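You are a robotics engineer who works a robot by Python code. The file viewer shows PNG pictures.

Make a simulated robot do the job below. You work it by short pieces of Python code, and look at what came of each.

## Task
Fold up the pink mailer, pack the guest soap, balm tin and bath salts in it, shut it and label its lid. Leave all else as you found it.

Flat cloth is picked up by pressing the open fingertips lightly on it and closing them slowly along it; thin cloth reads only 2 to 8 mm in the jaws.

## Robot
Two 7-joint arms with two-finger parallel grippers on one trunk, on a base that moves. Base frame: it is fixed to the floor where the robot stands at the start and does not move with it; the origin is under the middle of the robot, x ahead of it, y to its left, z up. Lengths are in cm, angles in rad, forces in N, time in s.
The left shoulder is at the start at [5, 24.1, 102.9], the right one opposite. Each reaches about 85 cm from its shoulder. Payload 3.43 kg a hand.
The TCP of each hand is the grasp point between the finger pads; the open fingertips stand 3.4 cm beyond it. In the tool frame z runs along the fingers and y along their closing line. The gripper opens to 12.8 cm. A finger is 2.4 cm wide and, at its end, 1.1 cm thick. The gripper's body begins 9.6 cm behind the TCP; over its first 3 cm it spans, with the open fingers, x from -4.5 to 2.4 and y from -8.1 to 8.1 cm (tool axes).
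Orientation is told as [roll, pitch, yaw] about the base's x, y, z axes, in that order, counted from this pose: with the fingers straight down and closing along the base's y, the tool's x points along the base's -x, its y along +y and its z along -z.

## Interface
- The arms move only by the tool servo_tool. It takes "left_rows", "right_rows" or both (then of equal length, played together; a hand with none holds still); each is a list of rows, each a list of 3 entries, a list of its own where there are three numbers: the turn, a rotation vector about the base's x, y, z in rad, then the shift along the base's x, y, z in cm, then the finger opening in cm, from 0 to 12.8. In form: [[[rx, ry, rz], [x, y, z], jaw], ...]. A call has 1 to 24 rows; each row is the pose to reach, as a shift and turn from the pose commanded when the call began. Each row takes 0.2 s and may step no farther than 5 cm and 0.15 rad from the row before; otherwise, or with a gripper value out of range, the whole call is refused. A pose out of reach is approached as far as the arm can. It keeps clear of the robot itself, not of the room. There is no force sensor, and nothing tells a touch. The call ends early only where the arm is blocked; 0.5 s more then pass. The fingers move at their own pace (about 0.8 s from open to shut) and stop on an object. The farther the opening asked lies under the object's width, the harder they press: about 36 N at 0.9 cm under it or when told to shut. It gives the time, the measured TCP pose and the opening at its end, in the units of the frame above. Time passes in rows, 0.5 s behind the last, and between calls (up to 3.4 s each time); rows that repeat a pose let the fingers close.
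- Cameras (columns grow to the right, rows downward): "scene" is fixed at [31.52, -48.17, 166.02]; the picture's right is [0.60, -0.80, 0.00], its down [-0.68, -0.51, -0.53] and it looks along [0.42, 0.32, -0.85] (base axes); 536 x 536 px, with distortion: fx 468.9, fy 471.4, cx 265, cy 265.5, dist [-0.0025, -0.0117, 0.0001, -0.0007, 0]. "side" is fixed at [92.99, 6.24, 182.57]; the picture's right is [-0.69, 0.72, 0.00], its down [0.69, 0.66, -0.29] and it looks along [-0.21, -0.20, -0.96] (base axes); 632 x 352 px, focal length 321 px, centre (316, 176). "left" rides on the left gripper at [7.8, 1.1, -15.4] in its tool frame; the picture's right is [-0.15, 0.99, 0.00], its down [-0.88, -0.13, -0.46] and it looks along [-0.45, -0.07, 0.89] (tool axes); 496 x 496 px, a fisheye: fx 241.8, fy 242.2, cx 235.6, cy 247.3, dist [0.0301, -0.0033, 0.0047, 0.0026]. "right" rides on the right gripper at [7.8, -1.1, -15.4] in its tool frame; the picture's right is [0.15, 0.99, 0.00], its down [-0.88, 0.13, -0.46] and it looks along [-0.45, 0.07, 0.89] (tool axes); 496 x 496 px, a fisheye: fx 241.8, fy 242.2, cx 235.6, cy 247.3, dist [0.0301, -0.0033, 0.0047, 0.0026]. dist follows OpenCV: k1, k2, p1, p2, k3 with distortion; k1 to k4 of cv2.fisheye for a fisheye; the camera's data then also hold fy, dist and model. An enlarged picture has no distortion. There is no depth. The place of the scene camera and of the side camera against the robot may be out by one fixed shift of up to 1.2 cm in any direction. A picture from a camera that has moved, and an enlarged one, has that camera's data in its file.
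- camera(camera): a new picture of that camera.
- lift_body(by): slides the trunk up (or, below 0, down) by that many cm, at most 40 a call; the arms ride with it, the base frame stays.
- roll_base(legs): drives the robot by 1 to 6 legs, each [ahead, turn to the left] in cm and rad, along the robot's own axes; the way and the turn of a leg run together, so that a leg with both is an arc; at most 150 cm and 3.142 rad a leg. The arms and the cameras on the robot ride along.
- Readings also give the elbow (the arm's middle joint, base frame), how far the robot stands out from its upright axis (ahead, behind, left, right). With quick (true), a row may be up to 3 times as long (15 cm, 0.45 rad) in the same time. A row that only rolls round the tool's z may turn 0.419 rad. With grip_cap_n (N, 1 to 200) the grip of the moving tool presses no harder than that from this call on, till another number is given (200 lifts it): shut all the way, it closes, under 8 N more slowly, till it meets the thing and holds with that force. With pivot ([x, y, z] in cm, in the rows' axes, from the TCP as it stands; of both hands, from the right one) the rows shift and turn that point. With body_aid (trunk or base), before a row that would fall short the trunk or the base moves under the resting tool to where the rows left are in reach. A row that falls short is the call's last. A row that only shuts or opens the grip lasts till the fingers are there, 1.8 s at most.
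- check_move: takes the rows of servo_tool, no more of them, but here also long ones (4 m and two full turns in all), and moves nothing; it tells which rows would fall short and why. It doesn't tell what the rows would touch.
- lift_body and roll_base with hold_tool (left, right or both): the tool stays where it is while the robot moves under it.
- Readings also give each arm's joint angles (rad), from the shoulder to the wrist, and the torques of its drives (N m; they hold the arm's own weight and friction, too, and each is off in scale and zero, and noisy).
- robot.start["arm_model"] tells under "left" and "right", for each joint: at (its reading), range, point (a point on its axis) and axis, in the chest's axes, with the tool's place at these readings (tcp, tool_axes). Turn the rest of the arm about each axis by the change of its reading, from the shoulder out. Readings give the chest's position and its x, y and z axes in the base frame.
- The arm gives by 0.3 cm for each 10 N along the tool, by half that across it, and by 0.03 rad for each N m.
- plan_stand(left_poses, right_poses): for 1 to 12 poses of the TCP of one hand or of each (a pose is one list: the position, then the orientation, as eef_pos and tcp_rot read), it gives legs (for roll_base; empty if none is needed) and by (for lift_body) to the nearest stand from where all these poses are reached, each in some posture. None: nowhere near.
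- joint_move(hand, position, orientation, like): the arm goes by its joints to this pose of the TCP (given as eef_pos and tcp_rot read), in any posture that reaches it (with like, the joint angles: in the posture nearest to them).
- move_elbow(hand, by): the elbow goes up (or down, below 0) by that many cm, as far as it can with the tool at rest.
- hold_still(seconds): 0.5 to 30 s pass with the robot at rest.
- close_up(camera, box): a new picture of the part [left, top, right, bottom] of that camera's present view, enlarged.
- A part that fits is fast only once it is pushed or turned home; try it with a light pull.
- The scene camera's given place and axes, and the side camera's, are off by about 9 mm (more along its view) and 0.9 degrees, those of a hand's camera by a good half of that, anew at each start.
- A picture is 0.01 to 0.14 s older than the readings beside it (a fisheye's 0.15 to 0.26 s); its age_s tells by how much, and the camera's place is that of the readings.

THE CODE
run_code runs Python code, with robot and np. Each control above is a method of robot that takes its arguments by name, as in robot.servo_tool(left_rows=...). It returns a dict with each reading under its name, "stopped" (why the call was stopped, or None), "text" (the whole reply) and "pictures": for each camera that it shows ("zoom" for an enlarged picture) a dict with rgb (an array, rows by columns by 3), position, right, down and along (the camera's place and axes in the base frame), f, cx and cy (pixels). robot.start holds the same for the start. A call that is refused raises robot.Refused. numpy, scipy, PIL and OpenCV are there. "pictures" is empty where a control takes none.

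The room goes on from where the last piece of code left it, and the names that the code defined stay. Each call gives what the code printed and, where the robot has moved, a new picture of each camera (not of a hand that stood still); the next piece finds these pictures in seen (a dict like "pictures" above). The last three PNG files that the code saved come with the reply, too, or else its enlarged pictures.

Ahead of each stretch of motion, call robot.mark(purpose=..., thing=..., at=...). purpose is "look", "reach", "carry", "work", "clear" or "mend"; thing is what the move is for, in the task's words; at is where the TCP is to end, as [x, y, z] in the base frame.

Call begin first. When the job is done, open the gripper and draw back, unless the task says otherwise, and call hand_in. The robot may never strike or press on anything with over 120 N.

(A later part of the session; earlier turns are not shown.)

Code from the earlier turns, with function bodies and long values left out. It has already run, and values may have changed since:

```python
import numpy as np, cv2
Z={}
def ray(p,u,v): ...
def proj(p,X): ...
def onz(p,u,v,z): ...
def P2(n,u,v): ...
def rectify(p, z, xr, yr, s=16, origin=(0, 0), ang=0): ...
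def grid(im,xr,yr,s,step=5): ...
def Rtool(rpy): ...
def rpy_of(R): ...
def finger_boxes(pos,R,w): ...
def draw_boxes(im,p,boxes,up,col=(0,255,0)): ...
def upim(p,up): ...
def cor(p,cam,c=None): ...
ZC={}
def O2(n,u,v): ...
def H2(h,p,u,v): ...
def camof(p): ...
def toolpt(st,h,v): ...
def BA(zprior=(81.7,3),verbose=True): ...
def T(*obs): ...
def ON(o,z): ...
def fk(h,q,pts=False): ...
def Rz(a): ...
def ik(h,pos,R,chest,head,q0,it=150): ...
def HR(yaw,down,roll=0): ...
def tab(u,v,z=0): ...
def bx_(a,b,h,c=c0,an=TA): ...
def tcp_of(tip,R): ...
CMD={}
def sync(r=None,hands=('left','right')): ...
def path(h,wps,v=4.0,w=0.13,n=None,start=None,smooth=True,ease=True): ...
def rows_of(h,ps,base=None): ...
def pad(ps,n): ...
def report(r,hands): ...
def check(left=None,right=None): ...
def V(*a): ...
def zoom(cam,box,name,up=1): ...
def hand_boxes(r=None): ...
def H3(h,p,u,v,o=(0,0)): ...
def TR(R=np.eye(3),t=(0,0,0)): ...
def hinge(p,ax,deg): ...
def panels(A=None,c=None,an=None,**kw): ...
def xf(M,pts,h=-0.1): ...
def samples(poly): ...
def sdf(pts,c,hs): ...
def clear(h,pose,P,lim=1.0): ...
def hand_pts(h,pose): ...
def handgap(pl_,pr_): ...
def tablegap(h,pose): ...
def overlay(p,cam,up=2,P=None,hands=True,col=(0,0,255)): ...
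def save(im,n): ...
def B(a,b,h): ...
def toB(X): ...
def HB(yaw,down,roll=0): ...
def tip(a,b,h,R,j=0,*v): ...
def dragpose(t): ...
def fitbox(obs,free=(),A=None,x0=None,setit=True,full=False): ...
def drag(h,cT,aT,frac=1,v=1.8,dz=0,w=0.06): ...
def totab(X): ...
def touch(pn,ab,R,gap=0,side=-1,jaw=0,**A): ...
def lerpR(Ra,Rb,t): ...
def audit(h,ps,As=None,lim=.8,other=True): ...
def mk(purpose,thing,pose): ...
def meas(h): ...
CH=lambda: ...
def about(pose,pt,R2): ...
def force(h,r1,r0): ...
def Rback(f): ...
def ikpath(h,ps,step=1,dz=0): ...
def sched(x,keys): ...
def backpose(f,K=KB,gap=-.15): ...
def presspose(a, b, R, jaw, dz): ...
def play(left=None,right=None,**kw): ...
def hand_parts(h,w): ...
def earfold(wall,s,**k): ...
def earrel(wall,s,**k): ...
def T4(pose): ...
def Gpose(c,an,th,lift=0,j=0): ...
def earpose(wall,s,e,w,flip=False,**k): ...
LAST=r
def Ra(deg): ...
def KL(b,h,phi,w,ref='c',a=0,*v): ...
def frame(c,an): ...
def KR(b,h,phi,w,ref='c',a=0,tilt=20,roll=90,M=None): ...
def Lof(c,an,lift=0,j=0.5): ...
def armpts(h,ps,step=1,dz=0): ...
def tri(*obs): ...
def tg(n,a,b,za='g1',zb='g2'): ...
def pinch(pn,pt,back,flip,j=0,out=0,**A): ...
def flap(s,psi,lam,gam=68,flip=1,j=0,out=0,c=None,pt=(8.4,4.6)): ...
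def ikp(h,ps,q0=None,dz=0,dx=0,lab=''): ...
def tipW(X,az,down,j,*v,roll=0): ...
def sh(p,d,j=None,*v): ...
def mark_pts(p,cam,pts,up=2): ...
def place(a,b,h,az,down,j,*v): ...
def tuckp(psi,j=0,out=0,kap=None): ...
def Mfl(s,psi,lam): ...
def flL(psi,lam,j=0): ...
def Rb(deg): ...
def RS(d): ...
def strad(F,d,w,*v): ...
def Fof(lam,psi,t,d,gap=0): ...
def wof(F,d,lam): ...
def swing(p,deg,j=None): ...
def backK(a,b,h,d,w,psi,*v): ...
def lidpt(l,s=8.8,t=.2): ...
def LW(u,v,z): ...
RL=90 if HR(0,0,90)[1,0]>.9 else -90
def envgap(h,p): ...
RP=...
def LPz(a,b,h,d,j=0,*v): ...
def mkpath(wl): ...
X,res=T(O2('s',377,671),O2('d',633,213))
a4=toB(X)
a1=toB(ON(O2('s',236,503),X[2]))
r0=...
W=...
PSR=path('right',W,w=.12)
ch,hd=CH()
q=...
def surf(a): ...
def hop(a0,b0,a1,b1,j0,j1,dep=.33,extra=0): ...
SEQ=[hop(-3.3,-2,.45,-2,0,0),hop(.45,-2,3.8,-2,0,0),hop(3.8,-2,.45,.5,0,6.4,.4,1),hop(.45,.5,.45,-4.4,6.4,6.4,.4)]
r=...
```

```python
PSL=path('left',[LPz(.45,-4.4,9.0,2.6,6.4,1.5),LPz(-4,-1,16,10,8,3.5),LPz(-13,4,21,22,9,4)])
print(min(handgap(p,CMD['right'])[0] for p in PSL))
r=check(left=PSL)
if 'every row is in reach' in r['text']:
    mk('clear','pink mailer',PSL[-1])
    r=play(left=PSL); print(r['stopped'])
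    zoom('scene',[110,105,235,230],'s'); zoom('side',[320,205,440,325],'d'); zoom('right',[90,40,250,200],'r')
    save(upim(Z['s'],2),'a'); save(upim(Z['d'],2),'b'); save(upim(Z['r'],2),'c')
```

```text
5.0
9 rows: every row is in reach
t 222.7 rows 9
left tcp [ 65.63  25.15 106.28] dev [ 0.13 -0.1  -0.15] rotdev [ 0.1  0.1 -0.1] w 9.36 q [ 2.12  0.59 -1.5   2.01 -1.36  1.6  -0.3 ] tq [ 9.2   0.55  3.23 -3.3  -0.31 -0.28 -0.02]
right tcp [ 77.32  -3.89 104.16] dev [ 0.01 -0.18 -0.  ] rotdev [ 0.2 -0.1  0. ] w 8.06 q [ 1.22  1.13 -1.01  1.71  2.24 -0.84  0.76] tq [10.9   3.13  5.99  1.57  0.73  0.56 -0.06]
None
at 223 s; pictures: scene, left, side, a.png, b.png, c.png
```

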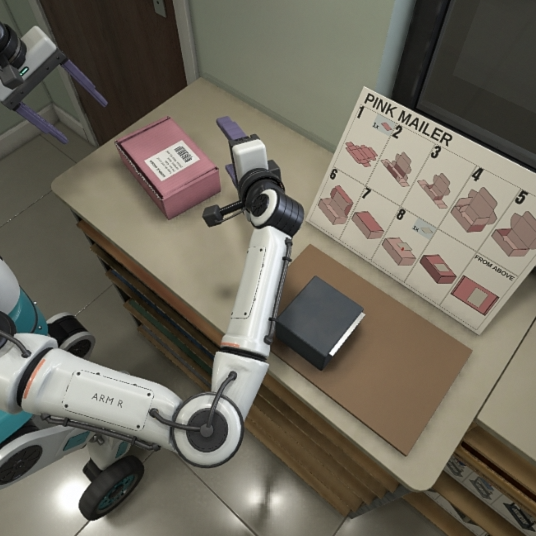

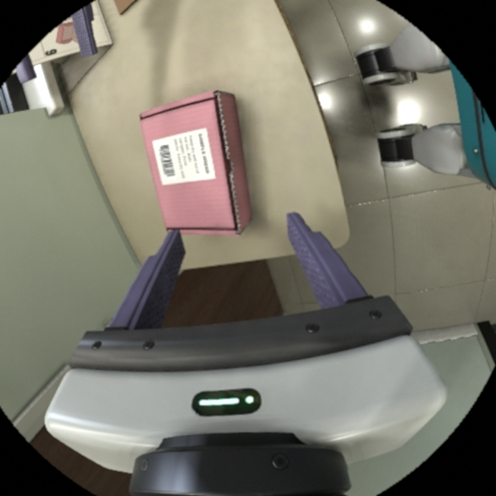

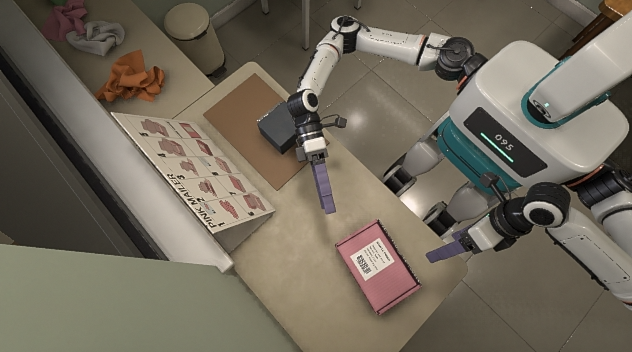

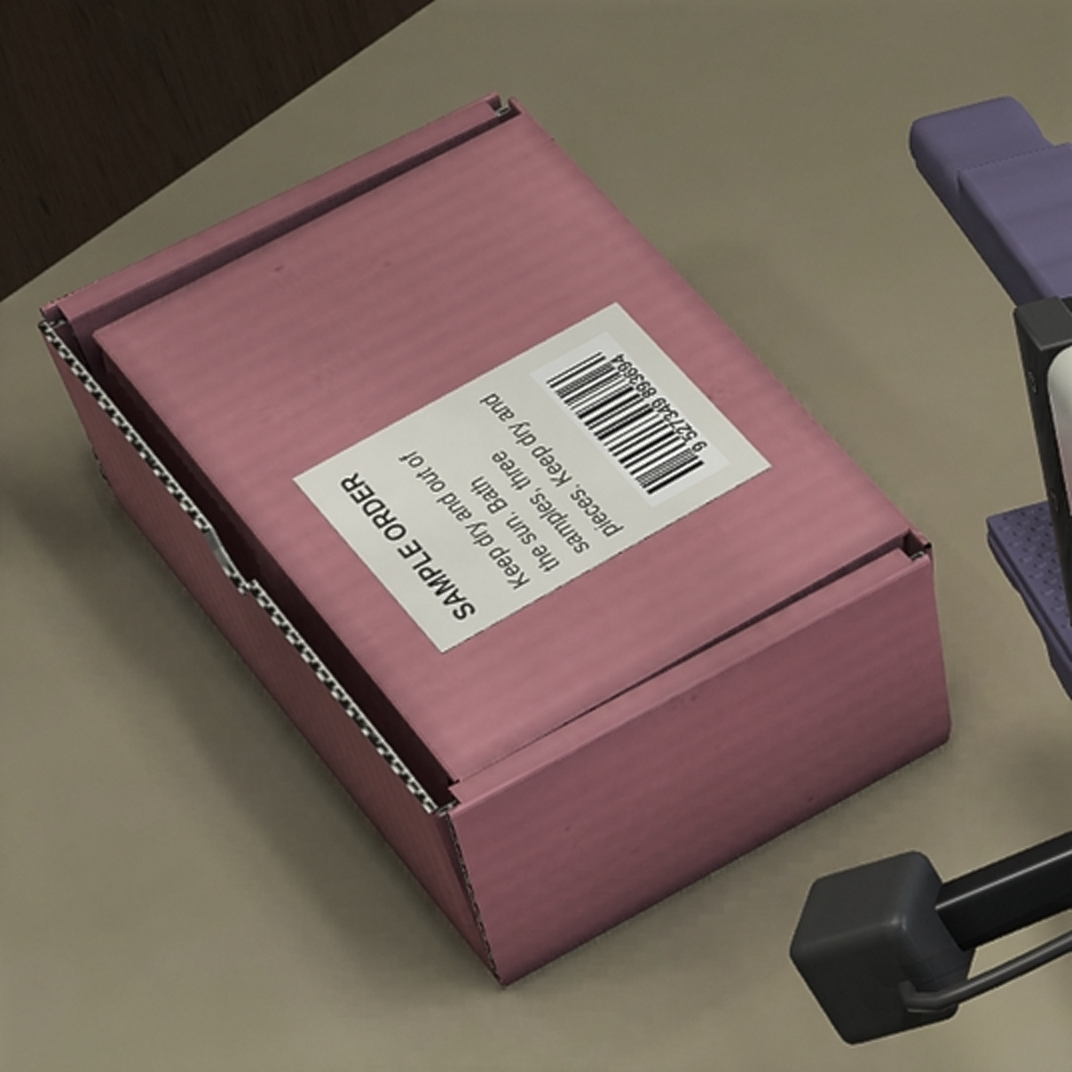

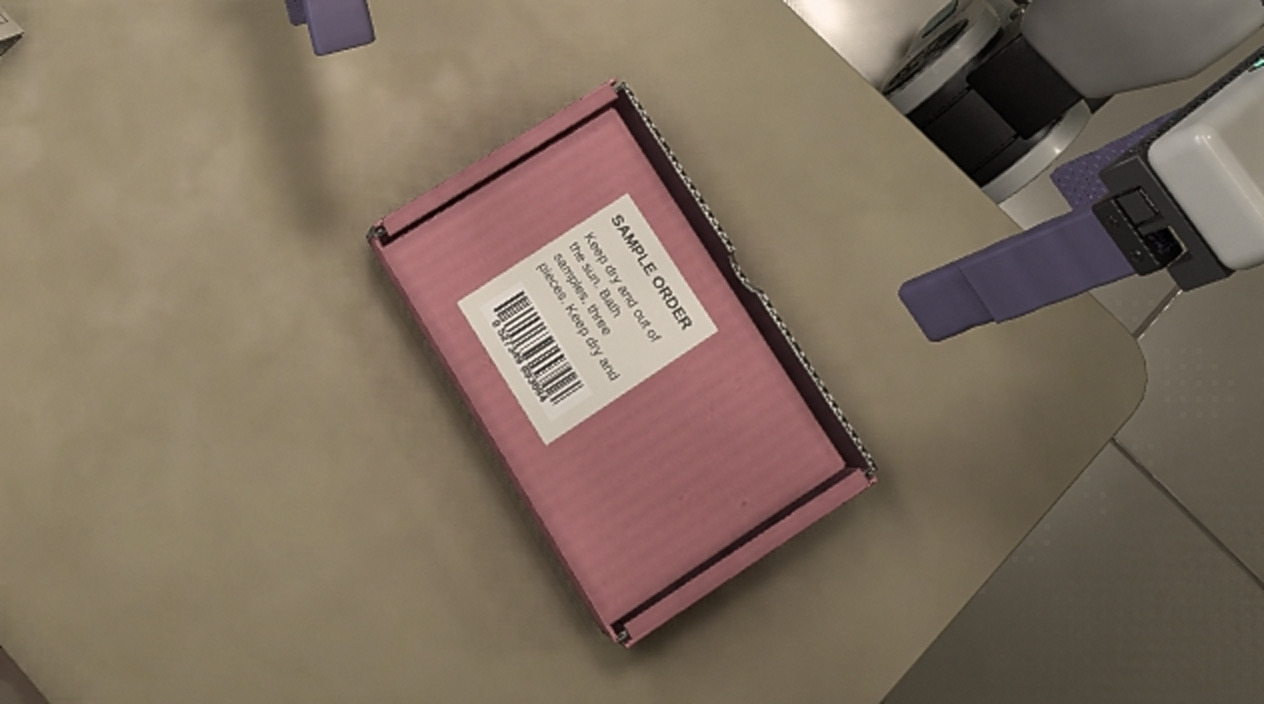

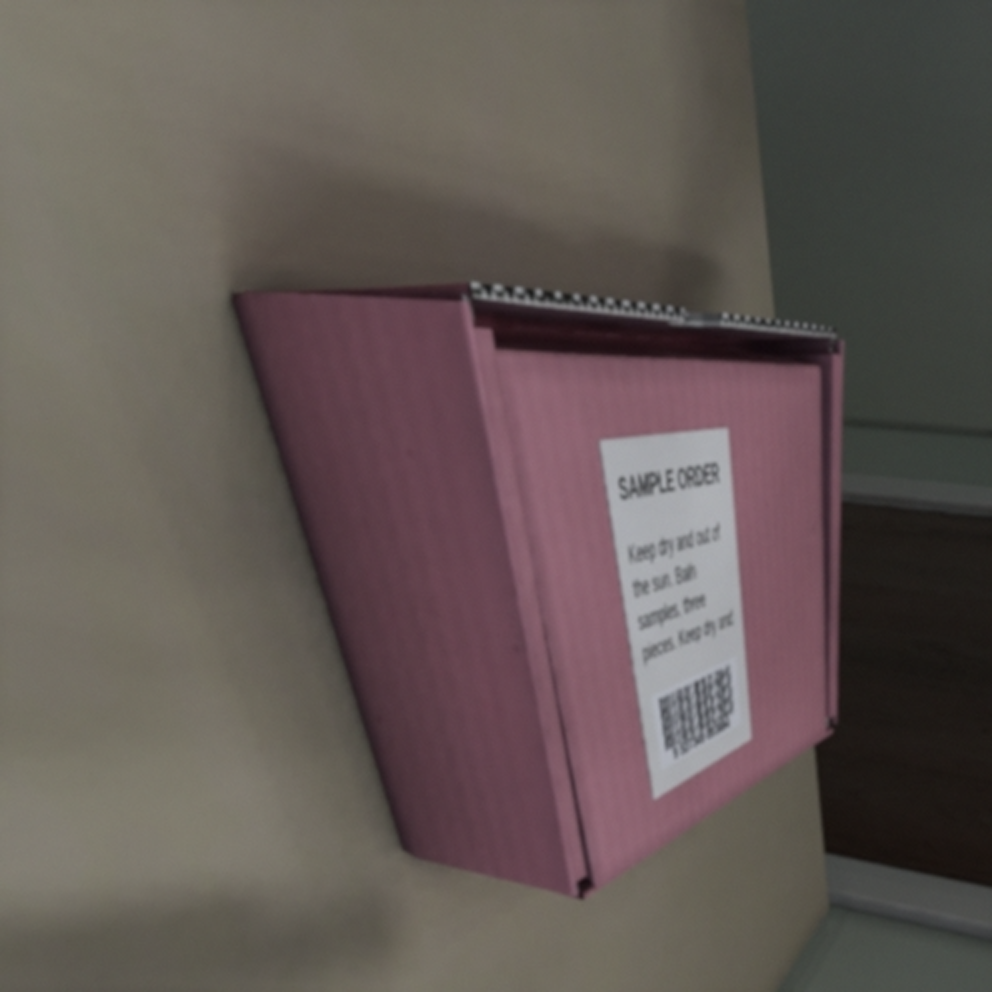

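```python
Q=[]
for n,a,b in [('FL',(294,478),(718,329)),('FR',(443,652),(627,194)),('BR',(771,465),(457,301)),('BL',(616,302),(547,445)),('lidFL',(94,334),(845,466)),('lidBL',(521,113),(606,624))]:
    X,res=T(O2('s',*a),O2('d',*b)); Q.append(toB(X)); print(n,toB(X).round(2),res)
print('label centre',np.mean(Q[:4],0).round(2))
s0=robot.start['pictures']; s1={c:robot.camera(camera=c)['pictures'][c] for c in ('scene','side')}
save(np.hstack([s0['scene']['rgb'],s1['scene']['rgb']]),'a'); save(np.vstack([s0['side']['rgb'],s1['side']['rgb']]),'b')
d=np.abs(s0['scene']['rgb'].astype(int)-s1['scene']['rgb']).max(2); save(np.clip(d*4,0,255).astype(np.uint8),'c')
```

```text
FL [-4.61  1.72  6.69] [0.0, 0.0]
FR [-4.53 -5.76  6.59] [0.02, 0.02]
BR [ 5.37 -5.79  7.04] [0.03, 0.03]
BL [5.33 1.85 6.95] [0.0, 0.0]
lidFL [-6.19  9.9   6.4 ] [0.01, 0.01]
lidBL [7.23 9.75 6.89] [0.11, 0.11]
label centre [ 0.39 -2.    6.82]
at 223 s; pictures: a.png, b.png, c.png
```

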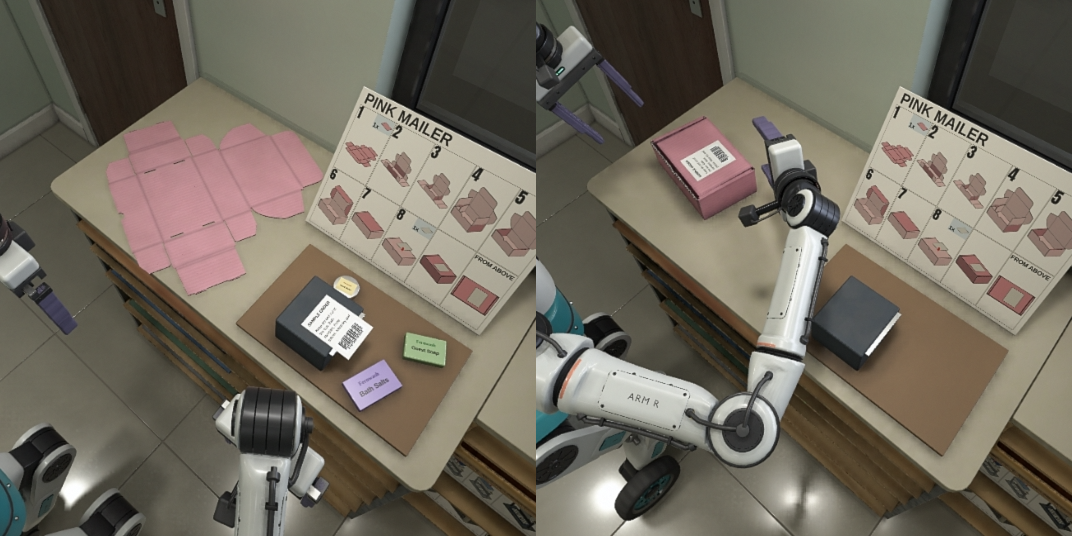

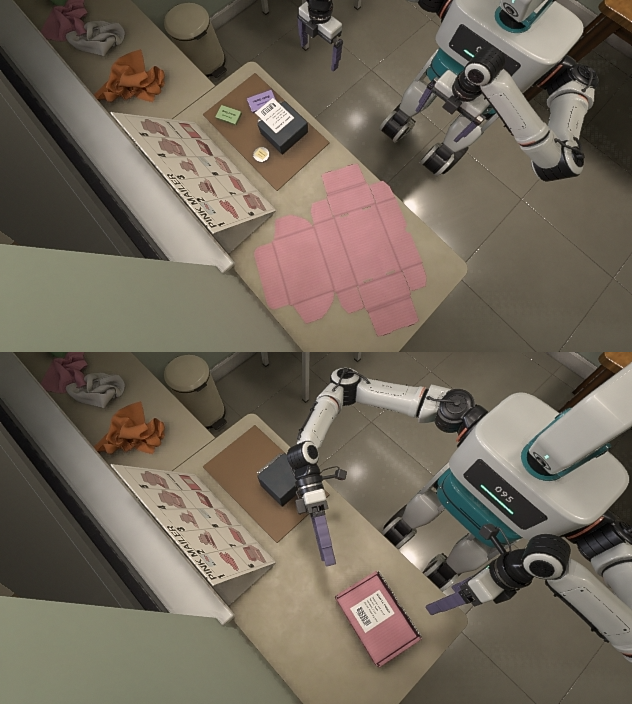

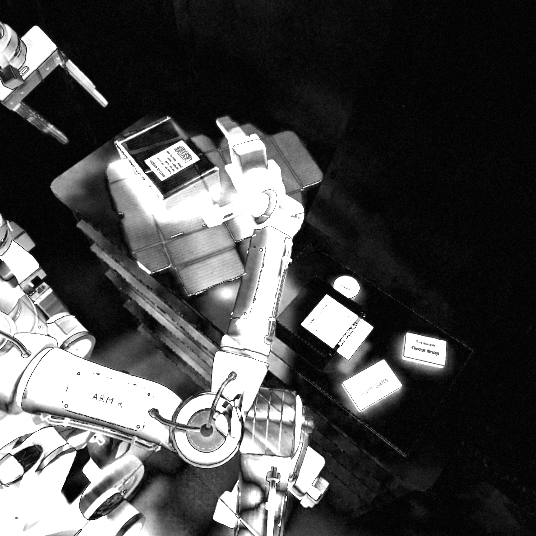

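Request:
hand_in()

```text
Handed in.
```

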